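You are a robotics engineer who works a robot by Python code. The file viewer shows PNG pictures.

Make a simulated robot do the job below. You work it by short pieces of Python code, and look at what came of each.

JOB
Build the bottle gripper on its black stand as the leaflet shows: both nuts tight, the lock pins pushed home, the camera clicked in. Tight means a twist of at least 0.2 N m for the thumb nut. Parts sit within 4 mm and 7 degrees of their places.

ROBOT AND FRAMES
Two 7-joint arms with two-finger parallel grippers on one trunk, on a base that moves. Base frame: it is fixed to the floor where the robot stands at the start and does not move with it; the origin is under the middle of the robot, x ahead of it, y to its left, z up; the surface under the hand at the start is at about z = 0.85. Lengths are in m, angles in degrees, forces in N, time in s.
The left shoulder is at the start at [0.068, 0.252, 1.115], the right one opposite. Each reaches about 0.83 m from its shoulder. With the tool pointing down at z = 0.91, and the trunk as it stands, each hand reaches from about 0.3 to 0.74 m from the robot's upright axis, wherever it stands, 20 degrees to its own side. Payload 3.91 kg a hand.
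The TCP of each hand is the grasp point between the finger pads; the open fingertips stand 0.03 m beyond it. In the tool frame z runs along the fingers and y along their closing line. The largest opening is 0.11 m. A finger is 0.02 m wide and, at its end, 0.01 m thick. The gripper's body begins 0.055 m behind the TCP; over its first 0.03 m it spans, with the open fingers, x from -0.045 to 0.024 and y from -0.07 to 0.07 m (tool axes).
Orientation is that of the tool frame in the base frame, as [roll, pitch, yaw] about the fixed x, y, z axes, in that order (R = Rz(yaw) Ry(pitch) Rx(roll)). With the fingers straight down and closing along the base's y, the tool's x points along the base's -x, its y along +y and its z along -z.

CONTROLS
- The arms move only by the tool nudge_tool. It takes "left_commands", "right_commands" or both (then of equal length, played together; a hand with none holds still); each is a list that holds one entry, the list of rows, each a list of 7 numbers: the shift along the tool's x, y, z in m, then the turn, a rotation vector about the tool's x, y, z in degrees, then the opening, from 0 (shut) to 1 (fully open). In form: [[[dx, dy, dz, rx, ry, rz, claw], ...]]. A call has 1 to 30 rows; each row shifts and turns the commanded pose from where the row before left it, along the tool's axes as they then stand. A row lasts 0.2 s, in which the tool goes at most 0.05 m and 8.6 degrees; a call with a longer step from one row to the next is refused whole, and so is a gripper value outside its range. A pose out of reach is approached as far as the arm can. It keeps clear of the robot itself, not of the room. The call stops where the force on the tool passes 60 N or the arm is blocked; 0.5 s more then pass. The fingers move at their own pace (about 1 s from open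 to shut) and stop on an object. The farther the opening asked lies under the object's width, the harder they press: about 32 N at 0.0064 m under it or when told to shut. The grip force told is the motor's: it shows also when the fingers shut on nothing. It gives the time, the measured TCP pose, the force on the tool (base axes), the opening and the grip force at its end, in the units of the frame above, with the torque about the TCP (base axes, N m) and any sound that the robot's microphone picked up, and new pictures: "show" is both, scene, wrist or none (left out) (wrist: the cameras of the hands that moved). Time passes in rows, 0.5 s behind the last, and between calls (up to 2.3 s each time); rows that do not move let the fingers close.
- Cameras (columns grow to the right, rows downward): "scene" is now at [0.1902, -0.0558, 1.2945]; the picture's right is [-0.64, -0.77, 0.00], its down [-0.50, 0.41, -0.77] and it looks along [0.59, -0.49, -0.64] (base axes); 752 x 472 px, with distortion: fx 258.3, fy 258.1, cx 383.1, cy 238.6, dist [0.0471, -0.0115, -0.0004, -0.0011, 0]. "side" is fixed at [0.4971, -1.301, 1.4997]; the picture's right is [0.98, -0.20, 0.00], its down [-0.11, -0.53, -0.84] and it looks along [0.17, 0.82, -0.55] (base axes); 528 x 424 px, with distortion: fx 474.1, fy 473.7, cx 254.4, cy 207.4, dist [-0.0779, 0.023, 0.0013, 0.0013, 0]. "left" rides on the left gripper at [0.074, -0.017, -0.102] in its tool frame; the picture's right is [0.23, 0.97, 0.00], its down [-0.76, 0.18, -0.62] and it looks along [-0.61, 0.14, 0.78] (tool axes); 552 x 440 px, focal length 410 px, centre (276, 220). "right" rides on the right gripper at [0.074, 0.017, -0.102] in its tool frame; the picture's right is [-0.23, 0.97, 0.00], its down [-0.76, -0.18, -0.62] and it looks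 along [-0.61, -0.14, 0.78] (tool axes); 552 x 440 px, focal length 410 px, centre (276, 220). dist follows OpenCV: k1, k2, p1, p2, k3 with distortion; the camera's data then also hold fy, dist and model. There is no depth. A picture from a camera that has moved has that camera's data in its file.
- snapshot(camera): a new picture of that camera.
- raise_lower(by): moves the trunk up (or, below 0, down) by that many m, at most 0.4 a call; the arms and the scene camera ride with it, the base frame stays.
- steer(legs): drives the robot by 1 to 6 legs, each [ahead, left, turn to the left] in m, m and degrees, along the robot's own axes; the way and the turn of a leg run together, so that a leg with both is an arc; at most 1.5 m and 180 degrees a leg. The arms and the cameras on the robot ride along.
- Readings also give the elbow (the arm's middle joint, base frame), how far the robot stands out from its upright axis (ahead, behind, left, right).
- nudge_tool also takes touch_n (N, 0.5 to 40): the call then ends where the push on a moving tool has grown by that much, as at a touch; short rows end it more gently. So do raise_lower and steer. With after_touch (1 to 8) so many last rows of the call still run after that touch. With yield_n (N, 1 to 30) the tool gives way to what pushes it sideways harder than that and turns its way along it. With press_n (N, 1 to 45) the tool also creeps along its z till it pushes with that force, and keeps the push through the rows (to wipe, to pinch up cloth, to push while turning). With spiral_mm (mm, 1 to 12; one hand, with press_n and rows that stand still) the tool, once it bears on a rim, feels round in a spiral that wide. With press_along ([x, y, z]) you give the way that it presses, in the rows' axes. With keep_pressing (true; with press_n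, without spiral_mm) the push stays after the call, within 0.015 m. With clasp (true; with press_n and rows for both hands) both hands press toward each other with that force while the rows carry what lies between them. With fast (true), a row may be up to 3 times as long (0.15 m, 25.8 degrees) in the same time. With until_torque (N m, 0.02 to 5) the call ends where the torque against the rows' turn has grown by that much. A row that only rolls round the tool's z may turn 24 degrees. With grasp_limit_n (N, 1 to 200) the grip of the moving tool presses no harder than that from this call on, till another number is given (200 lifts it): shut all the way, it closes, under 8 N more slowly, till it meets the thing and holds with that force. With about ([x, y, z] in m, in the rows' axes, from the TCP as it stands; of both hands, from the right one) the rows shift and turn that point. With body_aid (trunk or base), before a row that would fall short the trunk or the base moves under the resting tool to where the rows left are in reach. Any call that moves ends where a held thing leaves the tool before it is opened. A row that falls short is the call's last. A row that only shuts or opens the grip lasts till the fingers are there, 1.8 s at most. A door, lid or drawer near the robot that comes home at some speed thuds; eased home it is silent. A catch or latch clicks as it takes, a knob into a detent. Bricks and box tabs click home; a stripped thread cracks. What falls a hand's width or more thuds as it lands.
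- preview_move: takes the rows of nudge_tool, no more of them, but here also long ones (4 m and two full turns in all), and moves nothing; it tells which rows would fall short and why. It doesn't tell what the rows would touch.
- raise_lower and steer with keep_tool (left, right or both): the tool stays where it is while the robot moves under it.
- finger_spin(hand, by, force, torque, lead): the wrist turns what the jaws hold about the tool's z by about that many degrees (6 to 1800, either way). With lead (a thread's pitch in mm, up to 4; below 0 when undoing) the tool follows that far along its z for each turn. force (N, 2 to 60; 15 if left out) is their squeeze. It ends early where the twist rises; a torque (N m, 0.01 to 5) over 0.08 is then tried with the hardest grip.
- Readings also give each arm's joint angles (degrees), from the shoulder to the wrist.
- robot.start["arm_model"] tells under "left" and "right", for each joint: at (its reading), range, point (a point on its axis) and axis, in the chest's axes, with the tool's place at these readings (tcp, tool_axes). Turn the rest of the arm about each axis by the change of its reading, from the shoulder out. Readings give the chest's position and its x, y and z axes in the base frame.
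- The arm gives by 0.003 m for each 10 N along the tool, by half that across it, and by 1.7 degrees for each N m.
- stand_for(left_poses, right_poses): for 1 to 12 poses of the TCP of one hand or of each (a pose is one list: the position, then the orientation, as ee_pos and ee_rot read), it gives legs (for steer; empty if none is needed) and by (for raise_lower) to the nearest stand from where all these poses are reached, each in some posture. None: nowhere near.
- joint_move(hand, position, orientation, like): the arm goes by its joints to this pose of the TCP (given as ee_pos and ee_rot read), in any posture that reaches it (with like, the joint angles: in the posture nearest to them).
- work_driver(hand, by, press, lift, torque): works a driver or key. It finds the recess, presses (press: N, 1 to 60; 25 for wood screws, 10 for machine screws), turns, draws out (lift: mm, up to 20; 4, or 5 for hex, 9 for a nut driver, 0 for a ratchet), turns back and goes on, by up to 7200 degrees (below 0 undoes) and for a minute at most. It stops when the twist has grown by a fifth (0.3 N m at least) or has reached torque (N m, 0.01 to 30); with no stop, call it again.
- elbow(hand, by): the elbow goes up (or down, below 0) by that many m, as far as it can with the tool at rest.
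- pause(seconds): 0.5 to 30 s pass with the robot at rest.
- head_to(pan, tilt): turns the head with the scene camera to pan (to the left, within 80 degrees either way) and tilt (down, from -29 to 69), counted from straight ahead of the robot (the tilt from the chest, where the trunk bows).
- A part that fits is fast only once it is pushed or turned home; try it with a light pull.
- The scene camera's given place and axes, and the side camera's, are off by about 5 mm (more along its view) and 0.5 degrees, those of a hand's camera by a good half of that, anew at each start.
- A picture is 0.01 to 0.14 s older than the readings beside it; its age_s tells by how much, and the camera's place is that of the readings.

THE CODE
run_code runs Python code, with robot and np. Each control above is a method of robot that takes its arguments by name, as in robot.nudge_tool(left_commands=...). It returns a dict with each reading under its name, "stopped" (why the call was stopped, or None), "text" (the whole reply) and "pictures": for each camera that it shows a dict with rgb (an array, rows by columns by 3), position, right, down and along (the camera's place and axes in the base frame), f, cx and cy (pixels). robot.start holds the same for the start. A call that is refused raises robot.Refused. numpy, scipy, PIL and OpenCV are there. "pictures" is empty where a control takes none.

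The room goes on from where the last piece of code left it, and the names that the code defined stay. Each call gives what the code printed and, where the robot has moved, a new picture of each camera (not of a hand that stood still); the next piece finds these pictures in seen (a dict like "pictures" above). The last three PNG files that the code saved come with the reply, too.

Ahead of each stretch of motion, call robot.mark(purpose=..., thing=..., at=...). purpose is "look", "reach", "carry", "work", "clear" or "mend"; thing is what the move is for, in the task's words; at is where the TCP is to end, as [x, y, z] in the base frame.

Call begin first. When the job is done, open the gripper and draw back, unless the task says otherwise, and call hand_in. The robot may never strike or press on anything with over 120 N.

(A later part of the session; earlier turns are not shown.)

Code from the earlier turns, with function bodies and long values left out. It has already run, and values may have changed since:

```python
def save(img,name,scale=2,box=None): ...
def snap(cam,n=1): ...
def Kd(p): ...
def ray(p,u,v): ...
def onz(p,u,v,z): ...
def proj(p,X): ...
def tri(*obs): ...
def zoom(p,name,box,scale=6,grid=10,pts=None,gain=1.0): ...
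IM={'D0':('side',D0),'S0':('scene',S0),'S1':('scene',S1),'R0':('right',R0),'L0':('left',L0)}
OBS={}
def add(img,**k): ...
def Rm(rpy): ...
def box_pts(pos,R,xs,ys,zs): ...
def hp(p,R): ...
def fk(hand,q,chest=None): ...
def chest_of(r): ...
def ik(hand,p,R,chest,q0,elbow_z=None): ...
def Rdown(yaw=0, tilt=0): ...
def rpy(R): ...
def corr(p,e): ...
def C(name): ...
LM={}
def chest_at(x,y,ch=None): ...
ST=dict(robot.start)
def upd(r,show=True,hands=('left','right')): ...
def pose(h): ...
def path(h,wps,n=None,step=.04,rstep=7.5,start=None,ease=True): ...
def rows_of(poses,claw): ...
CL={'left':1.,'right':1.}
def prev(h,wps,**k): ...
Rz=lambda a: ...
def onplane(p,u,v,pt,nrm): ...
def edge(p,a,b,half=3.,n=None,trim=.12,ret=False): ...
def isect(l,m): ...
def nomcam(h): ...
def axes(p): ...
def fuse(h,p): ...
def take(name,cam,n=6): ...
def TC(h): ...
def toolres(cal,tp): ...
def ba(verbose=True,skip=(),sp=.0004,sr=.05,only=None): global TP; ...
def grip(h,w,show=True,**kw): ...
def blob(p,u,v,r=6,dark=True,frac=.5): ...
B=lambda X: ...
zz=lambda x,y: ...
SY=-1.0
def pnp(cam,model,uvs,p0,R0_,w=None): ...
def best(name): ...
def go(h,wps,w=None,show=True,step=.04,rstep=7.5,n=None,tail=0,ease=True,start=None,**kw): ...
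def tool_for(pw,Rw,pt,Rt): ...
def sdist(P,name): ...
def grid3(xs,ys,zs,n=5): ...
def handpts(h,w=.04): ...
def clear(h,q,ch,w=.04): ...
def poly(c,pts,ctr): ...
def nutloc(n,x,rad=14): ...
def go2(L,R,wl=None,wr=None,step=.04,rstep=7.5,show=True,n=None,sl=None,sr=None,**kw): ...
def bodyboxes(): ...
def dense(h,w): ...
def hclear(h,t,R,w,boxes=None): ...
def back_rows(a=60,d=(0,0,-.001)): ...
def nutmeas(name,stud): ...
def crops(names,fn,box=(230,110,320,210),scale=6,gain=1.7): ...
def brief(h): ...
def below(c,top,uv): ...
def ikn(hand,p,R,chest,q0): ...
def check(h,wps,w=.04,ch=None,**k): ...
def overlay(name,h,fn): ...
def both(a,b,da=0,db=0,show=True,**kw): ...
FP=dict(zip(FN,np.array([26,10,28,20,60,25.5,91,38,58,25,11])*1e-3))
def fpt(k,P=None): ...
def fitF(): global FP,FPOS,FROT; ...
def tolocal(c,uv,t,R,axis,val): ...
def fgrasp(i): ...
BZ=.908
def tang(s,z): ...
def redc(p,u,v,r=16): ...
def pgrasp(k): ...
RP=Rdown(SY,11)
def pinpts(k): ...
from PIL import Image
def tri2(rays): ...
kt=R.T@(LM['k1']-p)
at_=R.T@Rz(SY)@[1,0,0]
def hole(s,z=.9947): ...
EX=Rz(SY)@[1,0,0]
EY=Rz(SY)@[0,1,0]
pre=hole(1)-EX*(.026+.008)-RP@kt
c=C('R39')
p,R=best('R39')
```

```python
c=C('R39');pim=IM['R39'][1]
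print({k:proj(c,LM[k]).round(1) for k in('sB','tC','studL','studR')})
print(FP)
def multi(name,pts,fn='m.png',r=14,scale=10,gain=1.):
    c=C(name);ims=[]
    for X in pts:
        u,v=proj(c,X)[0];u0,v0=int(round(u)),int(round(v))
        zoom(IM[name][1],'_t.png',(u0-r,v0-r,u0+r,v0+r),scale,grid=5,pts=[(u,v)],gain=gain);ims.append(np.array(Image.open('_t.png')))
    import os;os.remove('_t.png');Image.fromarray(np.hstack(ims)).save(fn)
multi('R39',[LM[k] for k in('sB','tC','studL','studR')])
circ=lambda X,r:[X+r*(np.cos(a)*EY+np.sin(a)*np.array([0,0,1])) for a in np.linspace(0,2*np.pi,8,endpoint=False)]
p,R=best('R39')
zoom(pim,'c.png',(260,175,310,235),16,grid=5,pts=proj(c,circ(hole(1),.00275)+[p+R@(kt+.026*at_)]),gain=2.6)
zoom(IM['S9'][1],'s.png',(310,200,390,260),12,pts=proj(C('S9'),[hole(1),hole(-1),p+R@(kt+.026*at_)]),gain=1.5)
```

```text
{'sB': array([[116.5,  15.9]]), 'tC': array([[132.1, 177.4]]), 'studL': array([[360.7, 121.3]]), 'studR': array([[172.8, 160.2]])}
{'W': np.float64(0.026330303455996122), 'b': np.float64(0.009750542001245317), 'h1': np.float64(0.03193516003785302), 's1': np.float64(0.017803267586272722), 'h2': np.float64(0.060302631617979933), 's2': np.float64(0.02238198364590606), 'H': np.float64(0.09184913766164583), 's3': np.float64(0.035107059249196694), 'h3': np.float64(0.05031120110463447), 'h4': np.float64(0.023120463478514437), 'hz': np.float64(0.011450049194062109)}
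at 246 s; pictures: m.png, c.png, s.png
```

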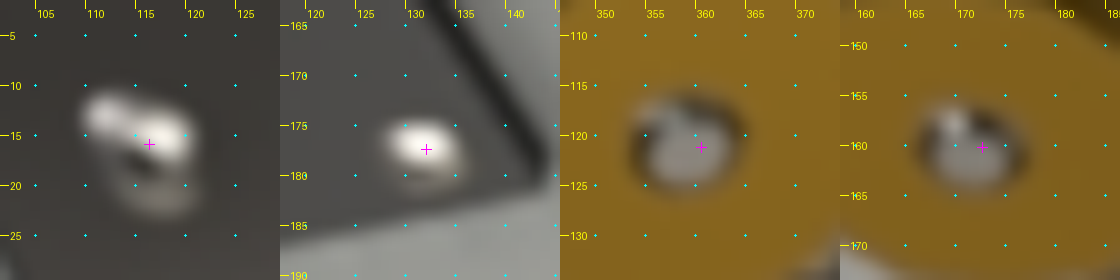

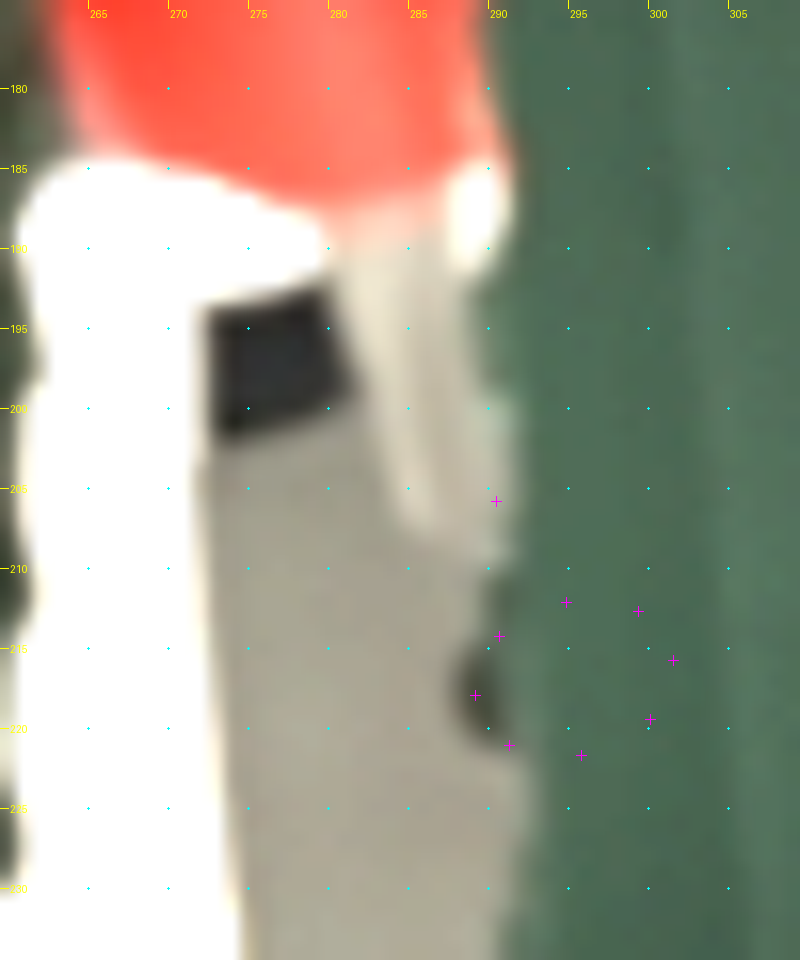

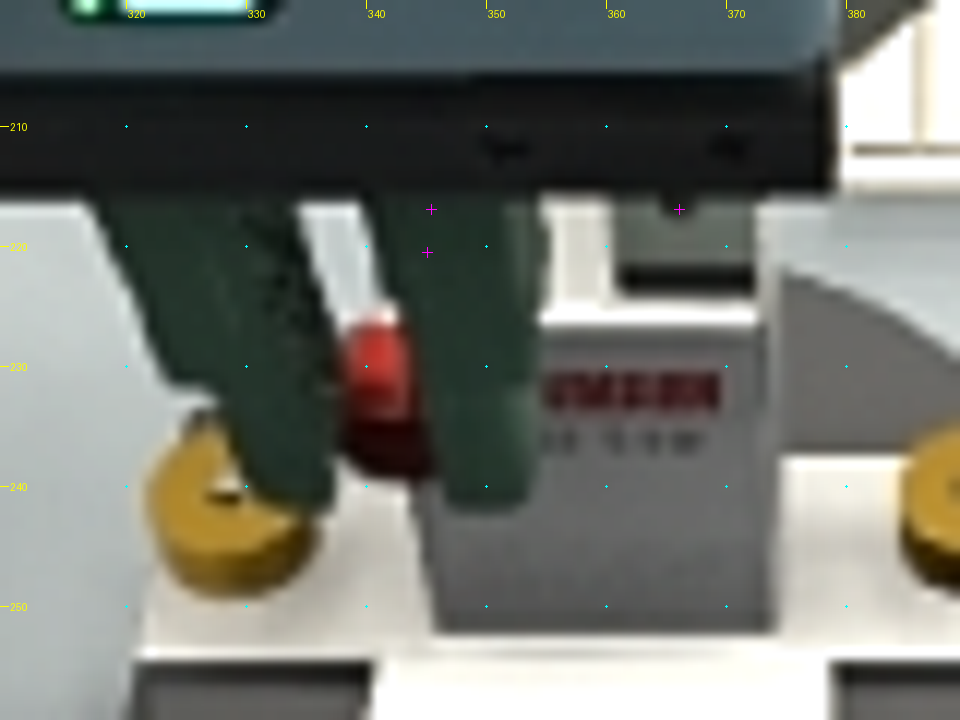

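```python
add('R39',studL=(359.2,121.6),studR=(171.6,161.2),sB=(115.8,17.0),tC=(131.9,178.0))
ba(only=['studL','studR','tgL1'])
p,R=best('R39'); c=C('R39')
tip=p+R@(kt+.026*at_); print(tip,R@at_,Rz(SY).T@(hole(1)-tip), proj(c,circ(hole(1),.00275))[4], rpy(R))
```

```text
tool [ 0.   0.3 -0.2 -0.   0.1  0.2  0.3 -0.2 -0.2 -0.3 -0.   0.1  0.1 -0.2
  0.1  0.  -0.   0.   0.1 -0.5 -0.2 -0.3  0.  -0.1 -0.1 -0.3  0.5  0. ] [  9.54  30.08   0.76  23.21  25.26 -63.76]
D0 {'studL': (0.1, 1.2)} [ 0.  0. -0.] [-0. -0.  0.]
R38 {} [0.  0.7 0.3] [-0.03  0.02 -0.02]
R39 {} [ 0.5 -0.2 -0.2] [0.02 0.01 0.02]
scene [-1.  -2.   4.2] [ 0.34 -0.29  0.4 ] sd [0.8 0.9 0.8]
side [ 4.5  2.1 -2.1] [-0.18 -0.35  0.13] sd [2.8 2.2 1.5]
left [-0.2 -0.6 -2.1] [ 0.32  0.04 -0.41] sd [0.2 0.3 0.6]
right [0.3 2.6 0.3] [-0.14  0.12  0.13] sd [0.1 0.3 0.5]
studR [ 0.5068 -0.3153  0.9224] [0.3 0.2 0.7]
studL [ 0.5085 -0.2032  0.923 ] [0.3 0.2 0.7]
tgL1 [ 0.4995 -0.2434  0.9946] [0.4 0.2 0.8]
[ 0.48612209 -0.24280981  0.99557164] [ 0.99981677 -0.0181539   0.00607101] [ 8.83021286e-03 -7.34528084e-05 -8.71641246e-04] [288.05336117 218.5294314 ] [-179.79, 11.23, 179.0]
at 246 s; pictures: none, as the robot has not moved
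```

```python
def wrows(h,ds,R=None):
    R=pose(h)[1] if R is None else R
    return [[*map(float,R.T@np.array(d,float)),0,0,0,float(CL[h])] for d in ds]
robot.mark(purpose='work',thing='lock pin',at=(p+EX*.0268+[0,0,-.0011]).round(4).tolist())
ds=[EX*.004+[0,0,-.0011]]+[EX*.002]*12
r=upd(robot.nudge_tool(right_commands=[wrows('right',ds,R)],touch_n=4),True,('right',))
take('R40','right'); p2,R2=best('R40'); print(Rz(SY).T@(p2+R2@(kt+.026*at_)-hole(1)))
crops(['R39','R40'],'c.png',(240,115,320,245),6,2.0)
```

```text
time: 248.8
right_ee_pos: [0.4767, -0.2446, 1.022]
right_ee_rot: [-179.8, 11.2, 179.0]
right_ft_force: [-2.4, -0.9, -0.4]
right_moment: [0.02, 0.12, -0.01]
right_grip_width: 0.0122
right_finger_force: 31.7
right_joint angles: [137.3, 3.5, -95.1, 90.7, 97.5, -85.6, 87.0]
right_elbow: [0.3879, -0.5447, 1.2186]
right joints allow a turn about the tool's z of: [90.0, -260.0]
trunk travel left (down, up): [-0.381, 0.134]
robot x, y, heading: [0.0013, -0.2995, -0.5]
chest position: [0.0549, -0.3001, 1.1245]
[ 0.01862193 -0.00108701 -0.00056592]
at 249 s; pictures: scene, right, side, c.png
```

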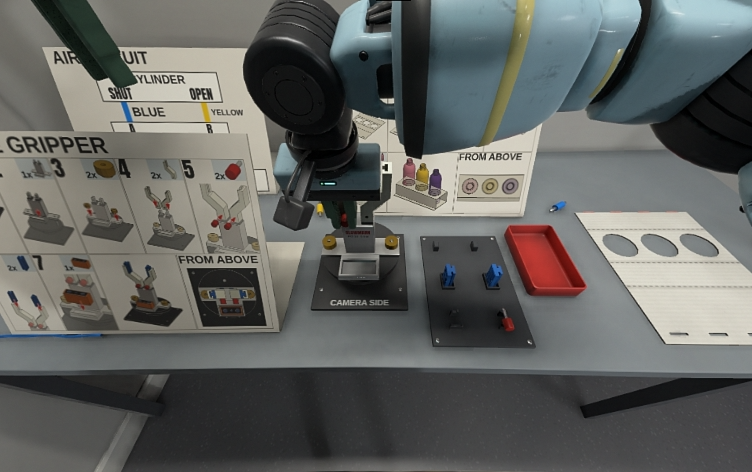

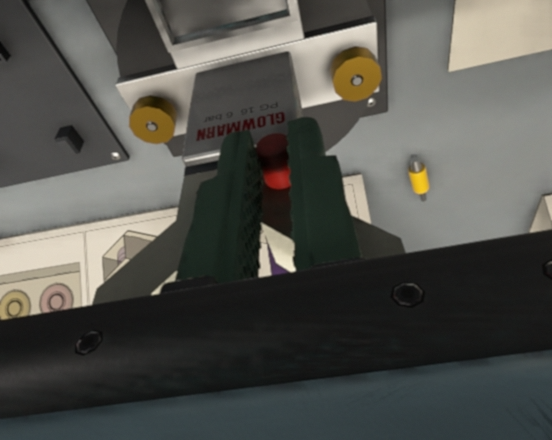

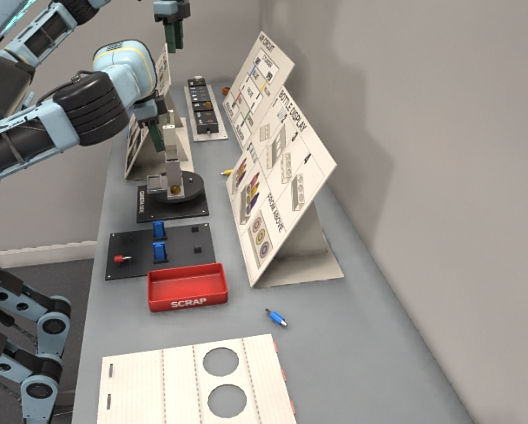

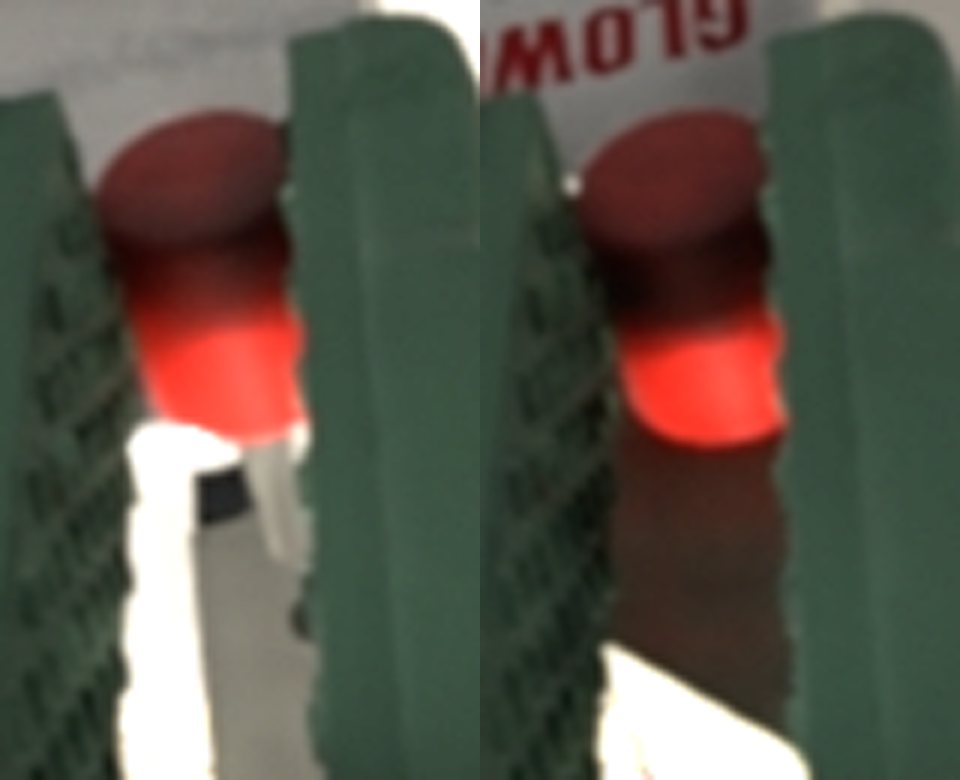

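```python
r=upd(robot.nudge_tool(right_commands=[wrows('right',[EX*.001]*7,R2)],touch_n=11),True,('right',))
take('R41','right'); p3,R3=best('R41'); print(Rz(SY).T@(p3+R3@(kt+.026*at_)-hole(1)))
crops(['R40','R41'],'c.png',(190,95,320,245),4,2.0)
take('D3','side'); zoom(IM['D3'][1],'d.png',(125,95,205,185),10,pts=None,gain=1.4)
multi('R41',[LM[k] for k in('sC','tC','studL','studR')])
```

```text
time: 250.7
right_ee_pos: [0.477, -0.2444, 1.0219]
right_ee_rot: [-179.6, 10.6, 179.1]
right_ft_force: [-4.3, -0.5, 0.7]
right_moment: [-0.01, 0.08, -0.03]
right_grip_width: 0.0122
right_finger_force: 32.2
right_joint angles: [137.7, 3.2, -95.7, 90.1, 98.5, -85.3, 86.4]
right_elbow: [0.3835, -0.5446, 1.2223]
right joints allow a turn about the tool's z of: [90.0, -260.0]
trunk travel left (down, up): [-0.38, 0.134]
robot x, y, heading: [0.0014, -0.2995, -0.5]
chest position: [0.0549, -0.3002, 1.1247]
stopped in row 7 (right hand): the force on the tool changed by as much as was asked; the commanded pose now lies on the row's line, as far along as the tool got
[ 0.01896075 -0.00051198 -0.00127299]
at 251 s; pictures: scene, side, c.png, d.png, m.png
```

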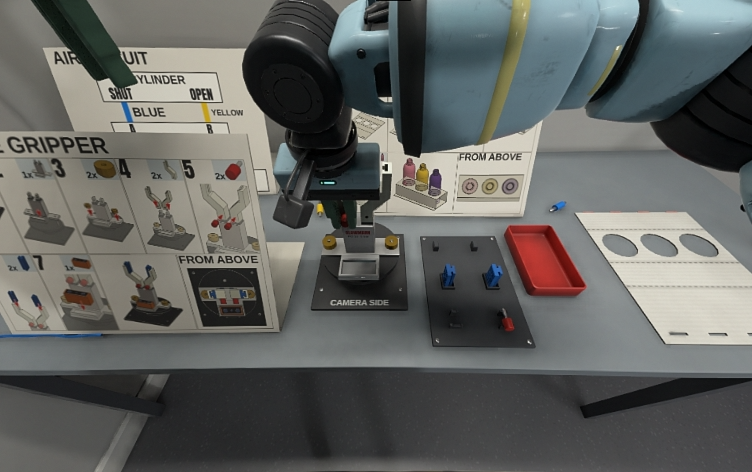

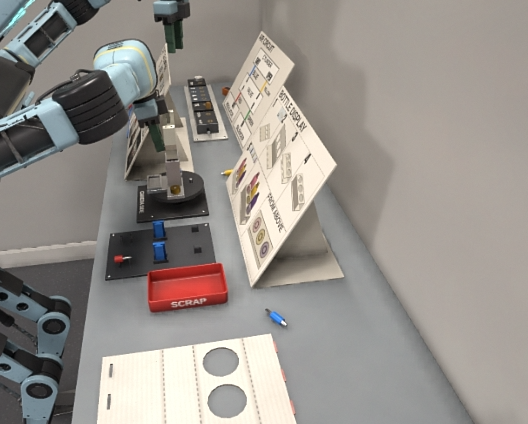

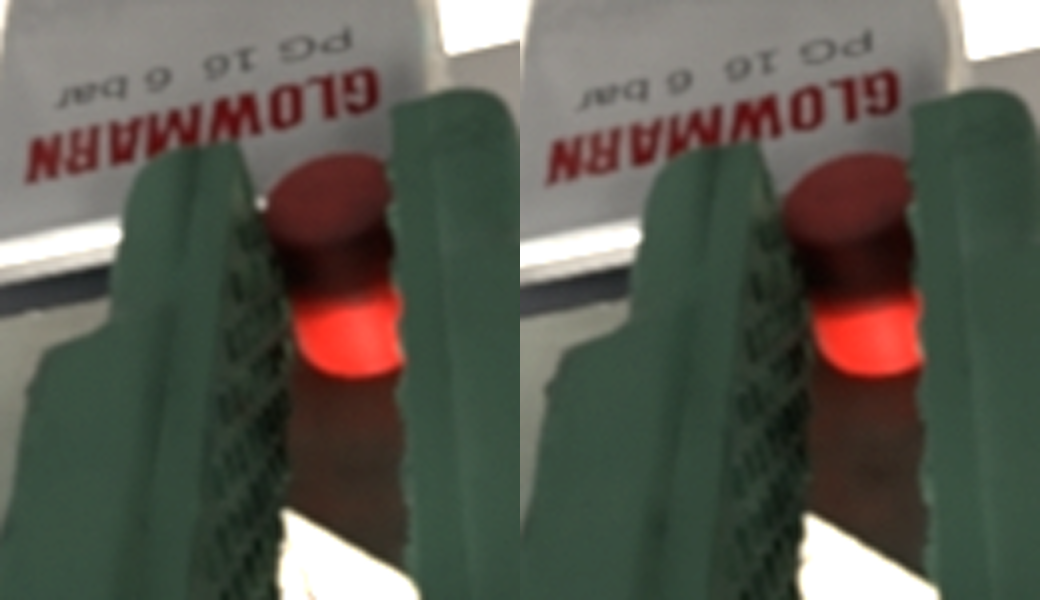

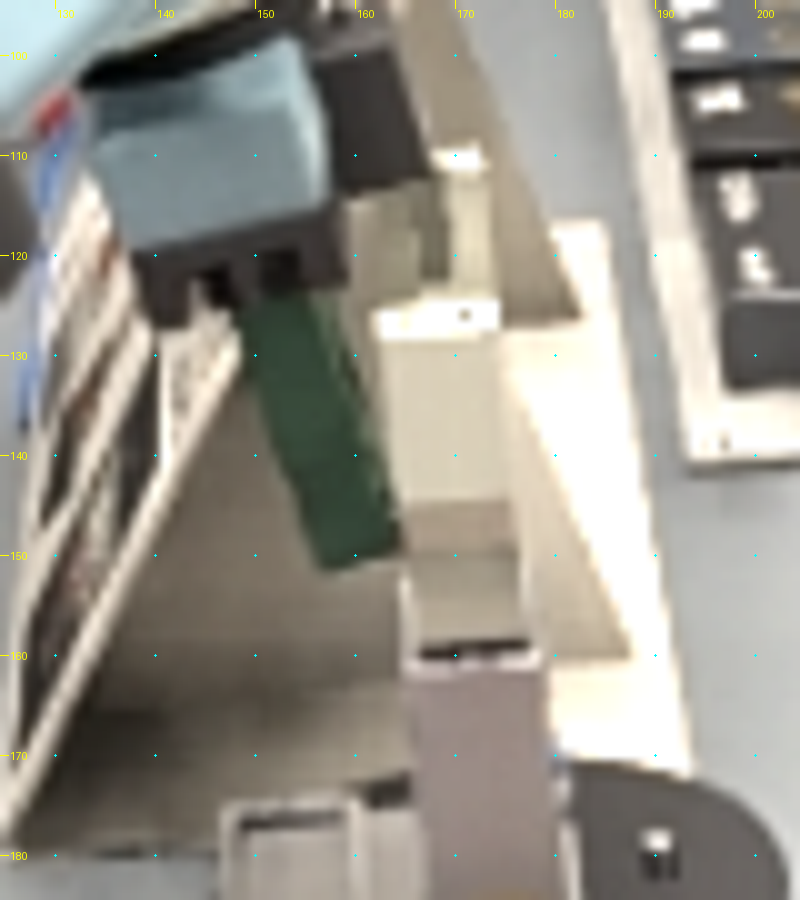

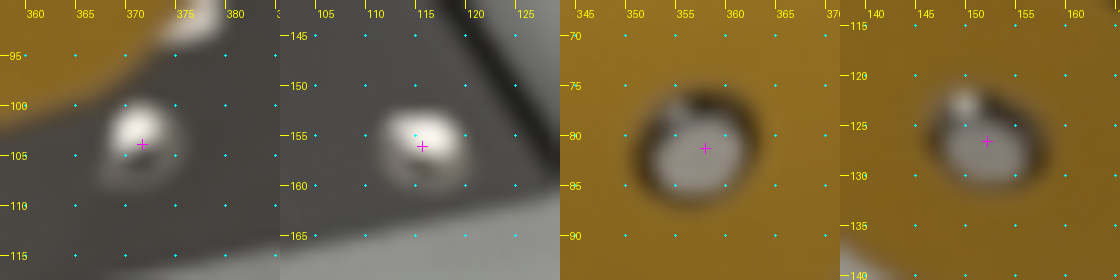

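```python
r=upd(robot.nudge_tool(right_commands=[wrows('right',[-EX*.0012]*3+[[0,0,0]]*3,R2)]),True,('right',))
take('R42','right'); p4,R4=best('R42'); print(Rz(SY).T@(p4+R4@(kt+.026*at_)-hole(1)))
crops(['R41','R42'],'c.png',(190,95,320,245),4,2.0)
```

```text
time: 251.9
right_ee_pos: [0.4748, -0.2418, 1.0222]
right_ee_rot: [179.9, 11.2, 179.0]
right_ft_force: [-0.1, 0.3, 0.2]
right_mean force: [-0.2, 0.14, -0.33]
right_moment: [0.01, 0.06, -0.03]
right_grip_width: 0.0122
right_finger_force: 31.7
right_joint angles: [137.8, 3.7, -95.6, 91.3, 98.0, -84.8, 87.3]
right_elbow: [0.3886, -0.5483, 1.2243]
right joints allow a turn about the tool's z of: [90.0, -260.0]
trunk travel left (down, up): [-0.38, 0.134]
robot x, y, heading: [0.0013, -0.2995, -0.5]
chest position: [0.0553, -0.3001, 1.1247]
[ 0.01665205  0.00037641 -0.00110083]
at 252 s; pictures: scene, side, c.png
```

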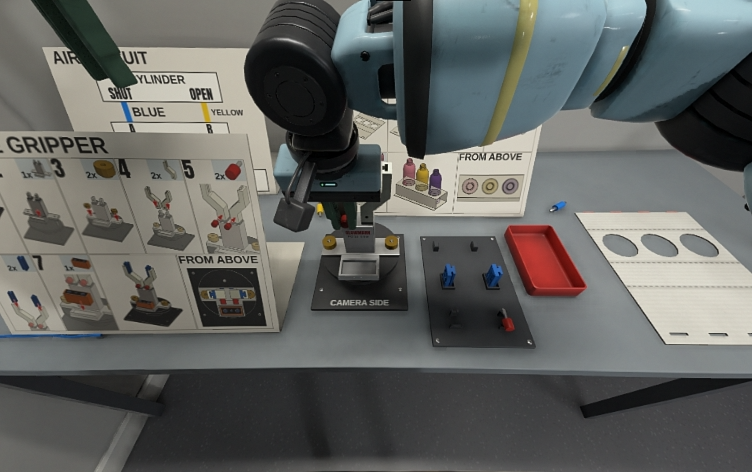

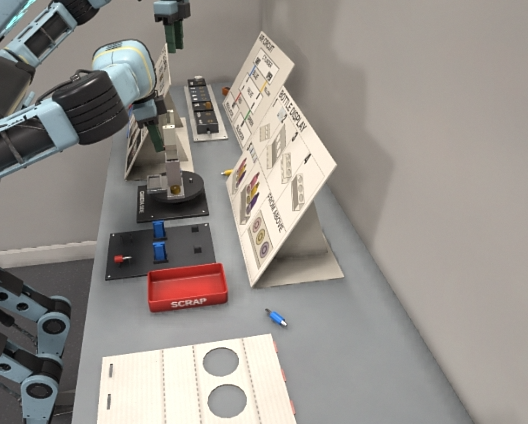

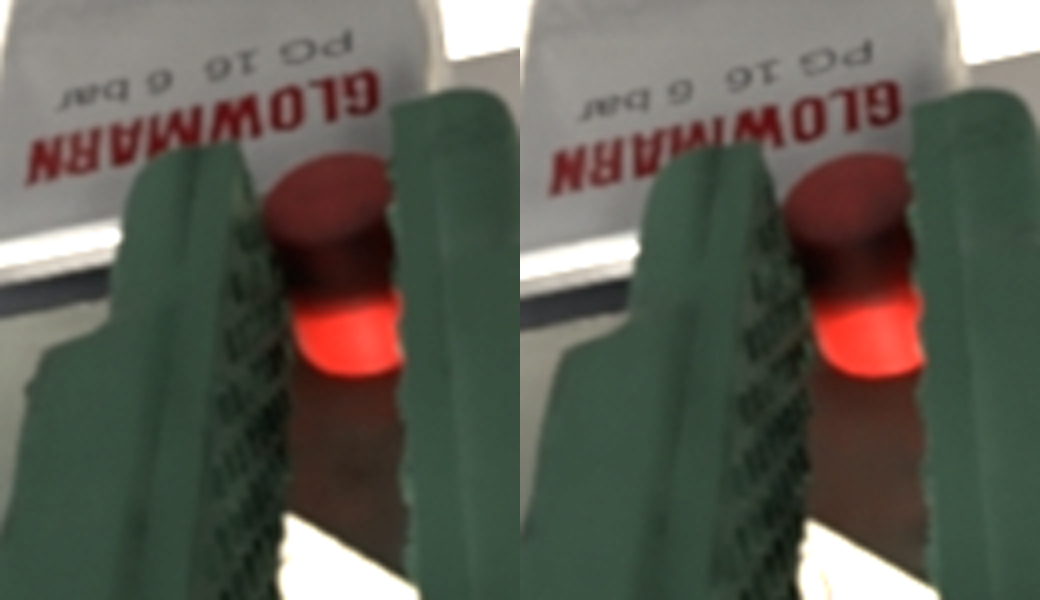

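```python
r=upd(robot.nudge_tool(right_commands=[wrows('right',[[0,0,0]]*9,R2)],press_n=22,press_along=(R4.T@EX).tolist()),True,('right',))
take('R43','right'); p4,R4=best('R43'); print(Rz(SY).T@(p4+R4@(kt+.026*at_)-hole(1)))
crops(['R41','R43'],'c.png',(190,95,320,245),4,2.0)
multi('R43',[LM[k] for k in('sC','tC','studL','studR')])
```

```text
time: 253.9
right_ee_pos: [0.4811, -0.2437, 1.0225]
right_ee_rot: [-179.7, 9.8, 179.1]
right_ft_force: [-20.4, -3.8, -0.5]
right_mean force: [-17.23, -2.33, -0.07]
right_moment: [-0.16, 0.55, -0.16]
right_grip_width: 0.0122
right_finger_force: 32.3
right_joint angles: [137.1, 3.1, -95.4, 88.5, 99.0, -85.7, 85.0]
right_elbow: [0.3867, -0.5418, 1.2197]
right joints allow a turn about the tool's z of: [90.0, -250.0]
trunk travel left (down, up): [-0.38, 0.134]
robot x, y, heading: [0.0013, -0.2995, -0.5]
chest position: [0.0496, -0.3007, 1.1257]
[ 0.0211166  -0.00069278 -0.0013864 ]
at 254 s; pictures: scene, right, side, c.png, m.png
```

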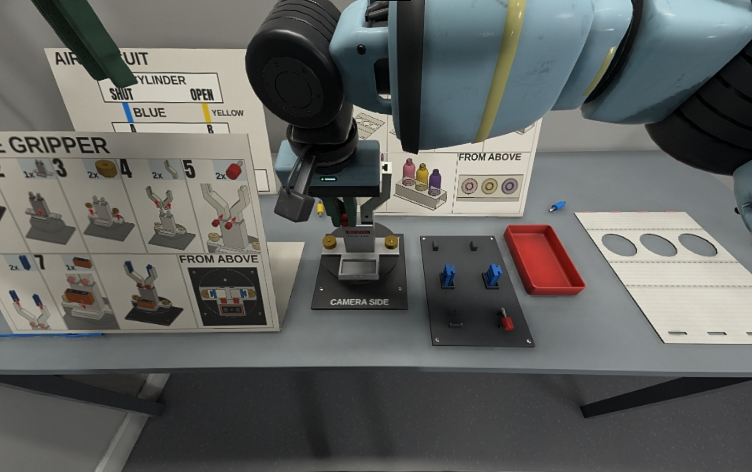

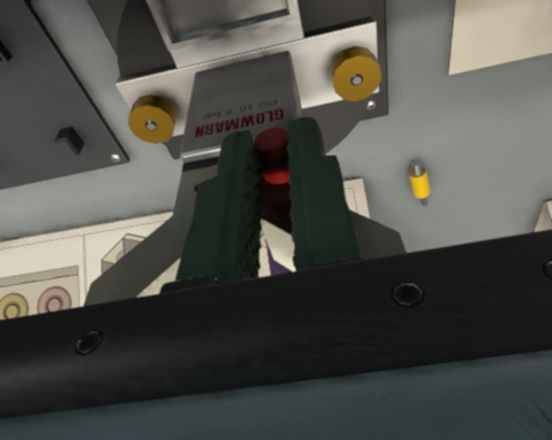

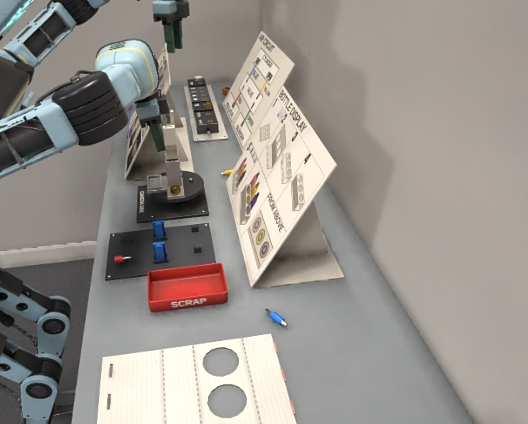

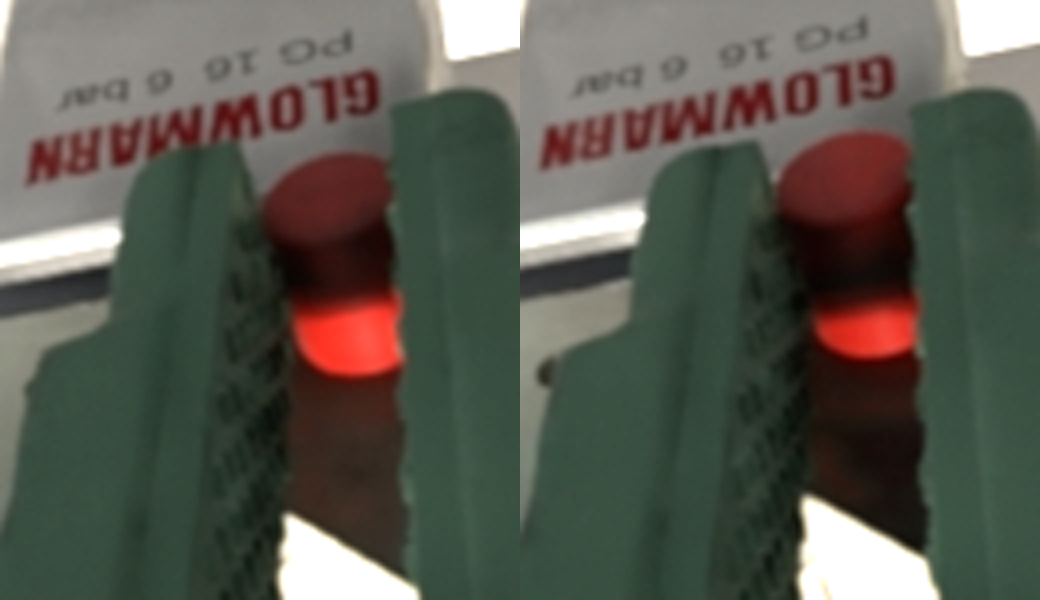

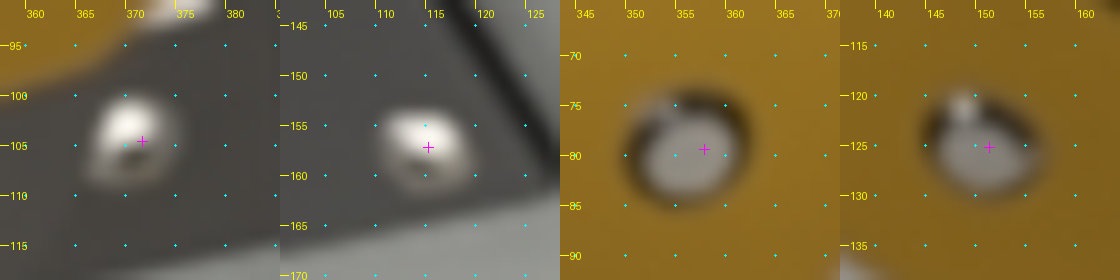

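```python
r=upd(robot.pause(seconds=.5),True,('right',))
take('R44','right'); p4,R4=best('R44'); print(p4)
crops(['R41','R43','R44'],'c.png',(190,95,320,245),3,2.0)
```

```text
time: 254.4
right_ee_pos: [0.4813, -0.2437, 1.0225]
right_ee_rot: [-179.7, 9.8, 179.1]
right_ft_force: [-20.2, -3.7, 0.9]
right_mean force: [-20.01, -3.43, -0.17]
right_moment: [-0.08, 0.53, -0.14]
right_grip_width: 0.0122
right_finger_force: 32.8
right_joint angles: [137.1, 3.1, -95.4, 88.6, 98.9, -85.7, 85.0]
right_elbow: [0.3867, -0.5418, 1.2197]
trunk travel left (down, up): [-0.38, 0.134]
robot x, y, heading: [0.0013, -0.2995, -0.5]
chest position: [0.0497, -0.3008, 1.1257]
[ 0.48049225 -0.24323345  1.02249607]
at 254 s; pictures: scene, side, c.png
```

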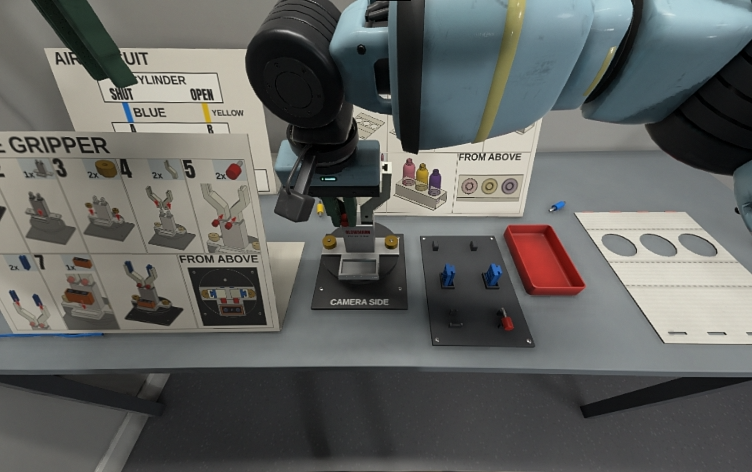

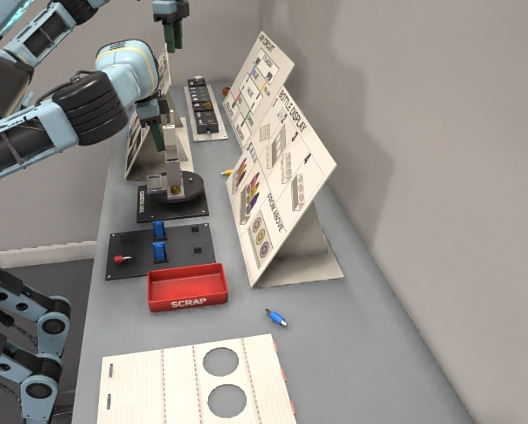

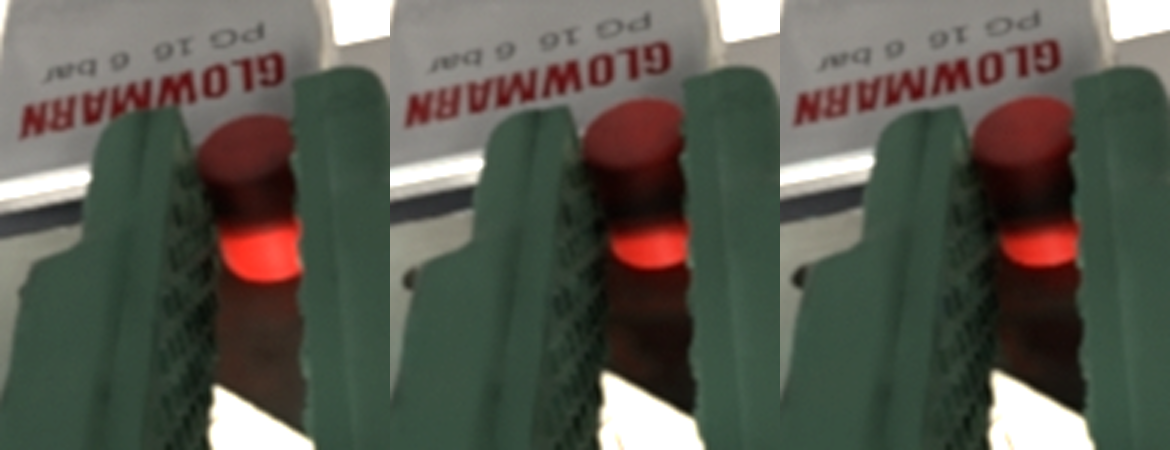

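```python
robot.mark(purpose='clear',thing='lock pin',at=(p4-EX*.04).round(4).tolist())
r=upd(robot.nudge_tool(right_commands=[wrows('right',[-EX*.003]*2,R2)]),False,('right',)); brief('right')
F=np.array(ST['right_ft_force'])
if -9<F[0]<-1.2:
    grip('right',.020,False); brief('right')
take('R45','right'); p5,R5=best('R45'); print(p5)
crops(['R41','R44','R45'],'c.png',(190,95,320,245),3,2.0)
```

```text
255.0 [0.4807, -0.2436, 1.0222] [-179.7, 11.0, 179.1] F [-6.7, -1.5, 1.8] M [-0.02, 0.12, -0.04] 0.0122 31.6 None []
256.6 [0.4806, -0.2436, 1.0223] [-179.6, 10.7, 179.1] F [0.4, -0.6, -0.5] M [0.01, 0.02, 0.05] 0.02 0.0 None []
[ 0.47986284 -0.24334535  1.0222331 ]
at 257 s; pictures: scene, right, side, c.png
```

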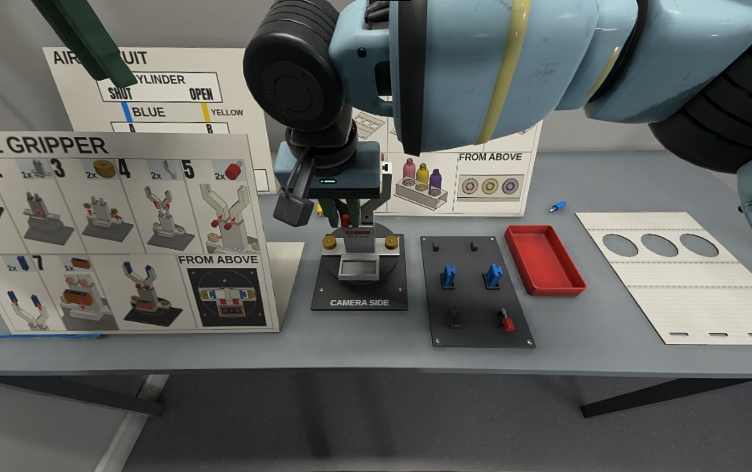

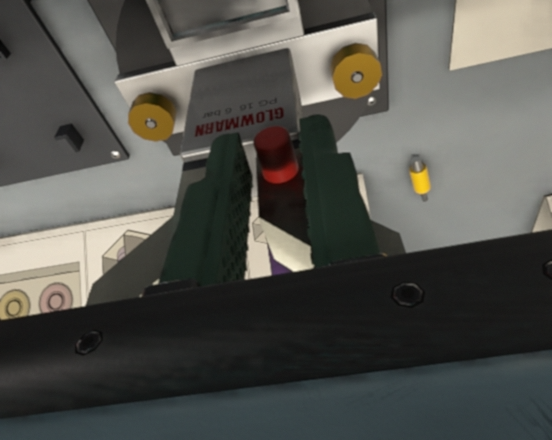

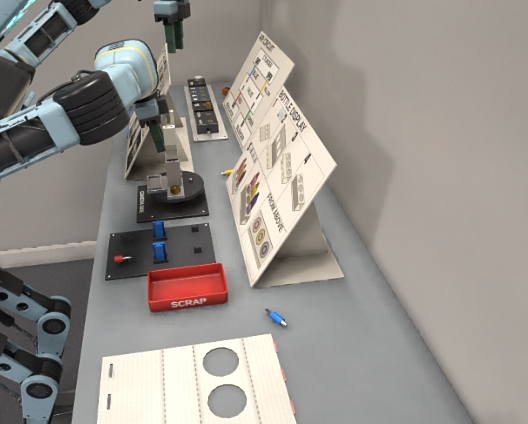

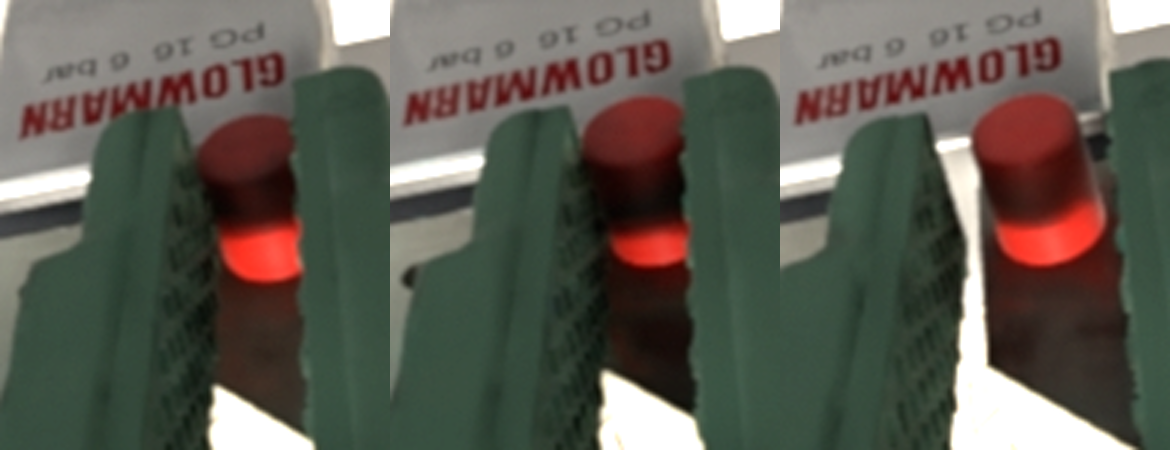

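```python
g2=np.r_[LM['k2'][:2]+[-.0100,.0002],.8995]
robot.mark(purpose='reach',thing='lock pin',at=g2.round(4).tolist())
w1=[(p5-EX*.022+[0,0,.002],RP),(p5-EX*.05+[0,-.02,0],RP),(g2+[.003,.02,.05],RP),(g2+[0,0,.025],RP),(g2+[0,0,.009],RP)]
prev('right',w1)
rows=rows_of(path('right',w1,step=.035,start=(p5,R5)),.020/.11)
for r_ in rows[2:]: r_[6]=.028/.11
CL['right']=.028/.11
r=upd(robot.nudge_tool(right_commands=[rows+[[0,0,0,0,0,0,CL['right']]]]),True,('right',))
take('R46','right'); take('S10','scene'); take('D4','side'); c=C('R46'); print(best('R46')[0]-g2)
zoom(IM['R46'][1],'c.png',(215,85,335,205),7,pts=proj(c,pinpts(LM['k2'])),gain=2)
zoom(IM['D4'][1],'d.png',(135,100,205,185),10,pts=proj(C('D4'),pinpts(hole(1)-EX*.008)),gain=1.2)
multi('R46',[LM[k] for k in('tB',)])
```

```text
11 every row is in reach
time: 259.4
right_ee_pos: [0.3647, -0.4969, 0.9066]
right_ee_rot: [179.8, 11.4, 179.0]
right_ft_force: [1.1, -1.0, -0.1]
right_moment: [0.0, -0.02, 0.01]
right_grip_width: 0.0282
right_finger_force: 0.1
right_joint angles: [131.0, 51.6, -108.9, 142.2, 75.8, -78.4, 92.5]
right_elbow: [0.294, -0.7974, 1.1552]
right joints allow a turn about the tool's z of: [80.0, -270.0]
trunk travel left (down, up): [-0.38, 0.135]
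robot x, y, heading: [0.0014, -0.2995, -0.5]
chest position: [0.0526, -0.299, 1.1244]
[ 2.70897444e-03 -7.47608673e-05  6.93592899e-03]
at 259 s; pictures: scene, right, side, c.png, d.png, m.png
```

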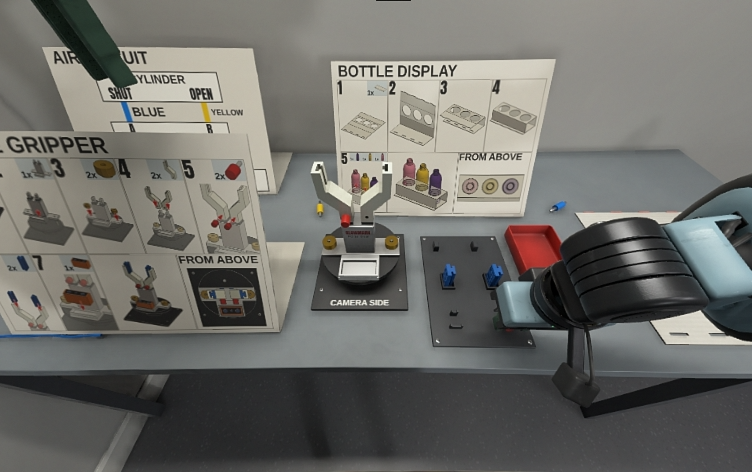

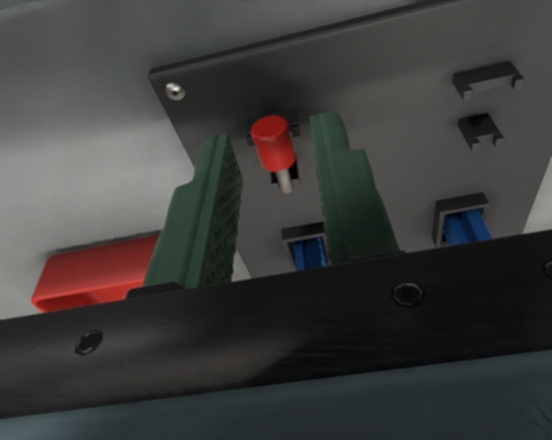

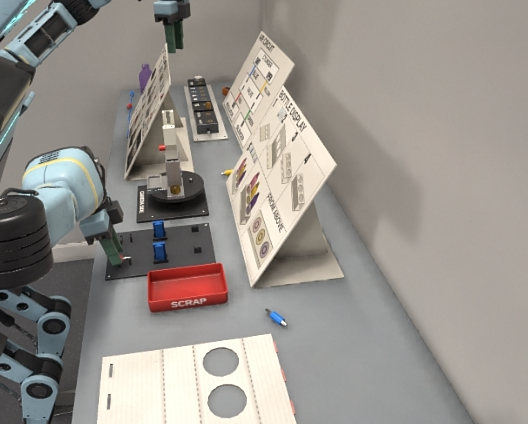

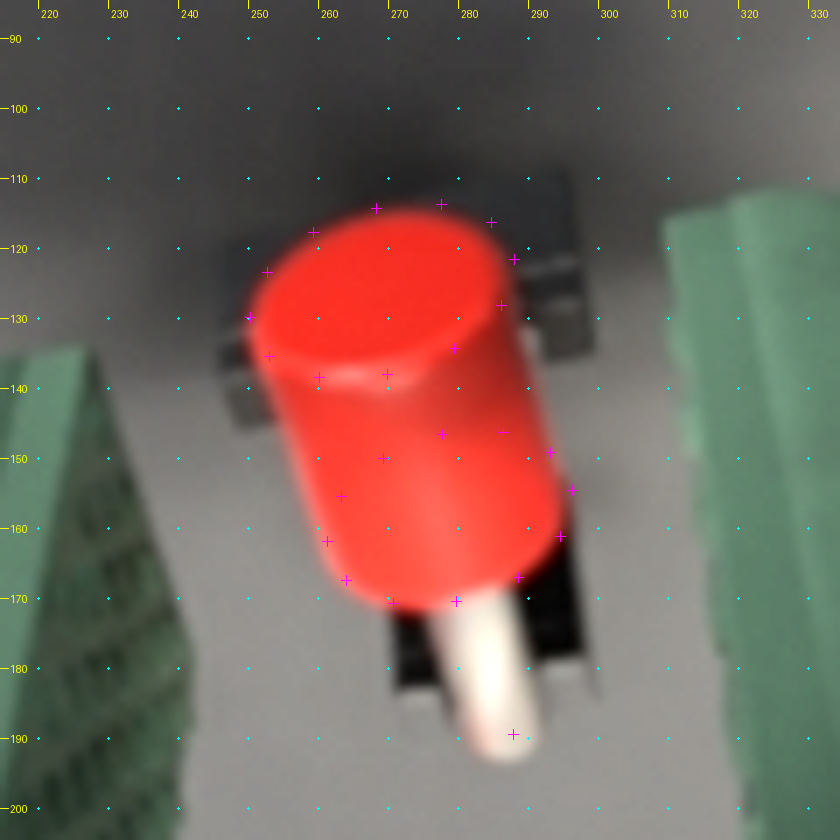

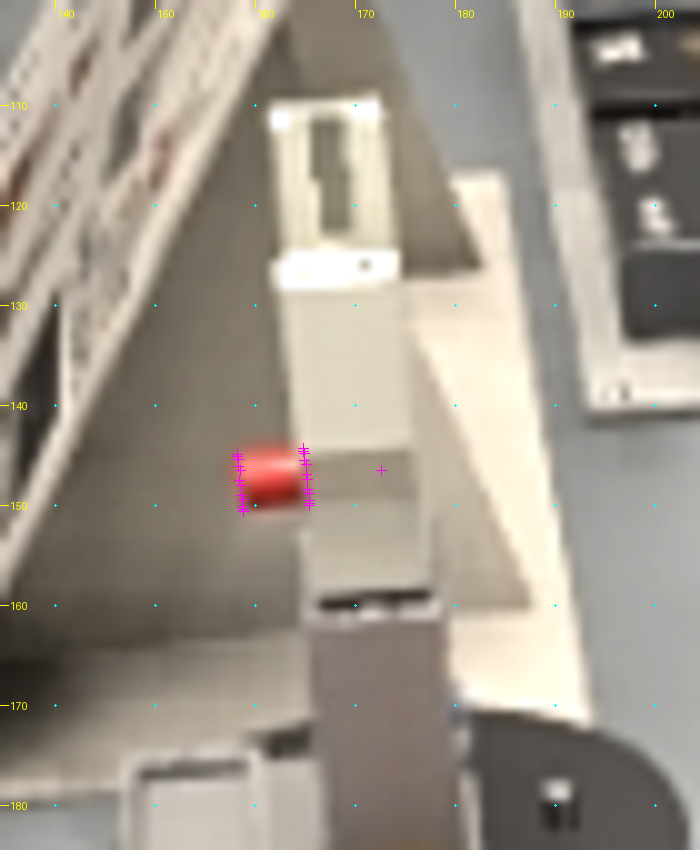

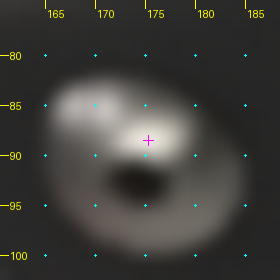

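```python
add('R46',k2=redc(IM['R46'][1],273,143,36),tB=(174.8,91.3))
ba(only=['k2','tB'])
p,R=best('R46'); g2=np.r_[LM['k2'][:2]+[-.0100,.0002],.8993]; print(p-g2)
rows=rows_of(path('right',[(g2,RP)],n=3,start=(p,R)),CL['right'])+[[0,0,0,0,0,0,CL['right']],[0,0,0,0,0,0,0]]
CL['right']=0
r=upd(robot.nudge_tool(right_commands=[rows]),True,('right',))
take('R47','right'); c=C('R47'); print(best('R47')[0])
crops(['R38','R47'],'c.png',(230,115,320,220),6,2.0)
multi('R47',[LM[k] for k in('tB',)])
```

```text
tool [ 0.   0.3 -0.2 -0.   0.1  0.2  0.3 -0.2 -0.2 -0.3  0.   0.1  0.1 -0.2
  0.1  0.  -0.   0.   0.1 -0.5 -0.2 -0.3  0.  -0.1 -0.1 -0.4  0.4  0. ] [  9.54  30.05   0.79  23.22  25.28 -63.84]
D0 {'studL': (0.1, 1.1)} [ 0.  0. -0.] [-0. -0.  0.]
R39 {} [ 0.5 -0.2 -0.2] [0.02 0.01 0.02]
R46 {} [ 0.2 -0.1 -0.1] [0.01 0.01 0.01]
scene [-1.1 -2.   4.2] [ 0.34 -0.29  0.39] sd [0.8 0.9 0.8]
side [ 4.6  1.8 -1.9] [-0.19 -0.36  0.13] sd [2.8 2.1 1.5]
left [-0.2 -0.6 -2.2] [ 0.31  0.04 -0.41] sd [0.2 0.3 0.5]
right [0.3 2.6 0.2] [-0.15  0.12  0.13] sd [0.1 0.3 0.5]
tB [ 0.3509 -0.529   0.8553] [0.5 0.4 0.9]
k2 [ 0.3721 -0.497   0.8717] [0.3 0.3 0.6]
[0.00263953 0.00026585 0.00710752]
time: 260.8
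right_ee_pos: [0.3636, -0.4966, 0.8983]
right_ee_rot: [179.9, 10.9, 178.9]
right_ft_force: [0.2, 0.4, -0.4]
right_mean force: [-0.48, 0.24, -0.06]
right_moment: [0.05, -0.01, 0.04]
right_grip_width: 0.0121
right_finger_force: 31.7
right_joint angles: [129.9, 51.4, -109.4, 142.2, 74.9, -78.2, 92.9]
right_elbow: [0.2972, -0.7958, 1.1518]
right joints allow a turn about the tool's z of: [80.0, -270.0]
trunk travel left (down, up): [-0.38, 0.135]
robot x, y, heading: [0.0013, -0.2995, -0.5]
chest position: [0.0526, -0.299, 1.1244]
[ 0.36349562 -0.4965642   0.8990976 ]
at 261 s; pictures: scene, right, side, c.png, m.png
```

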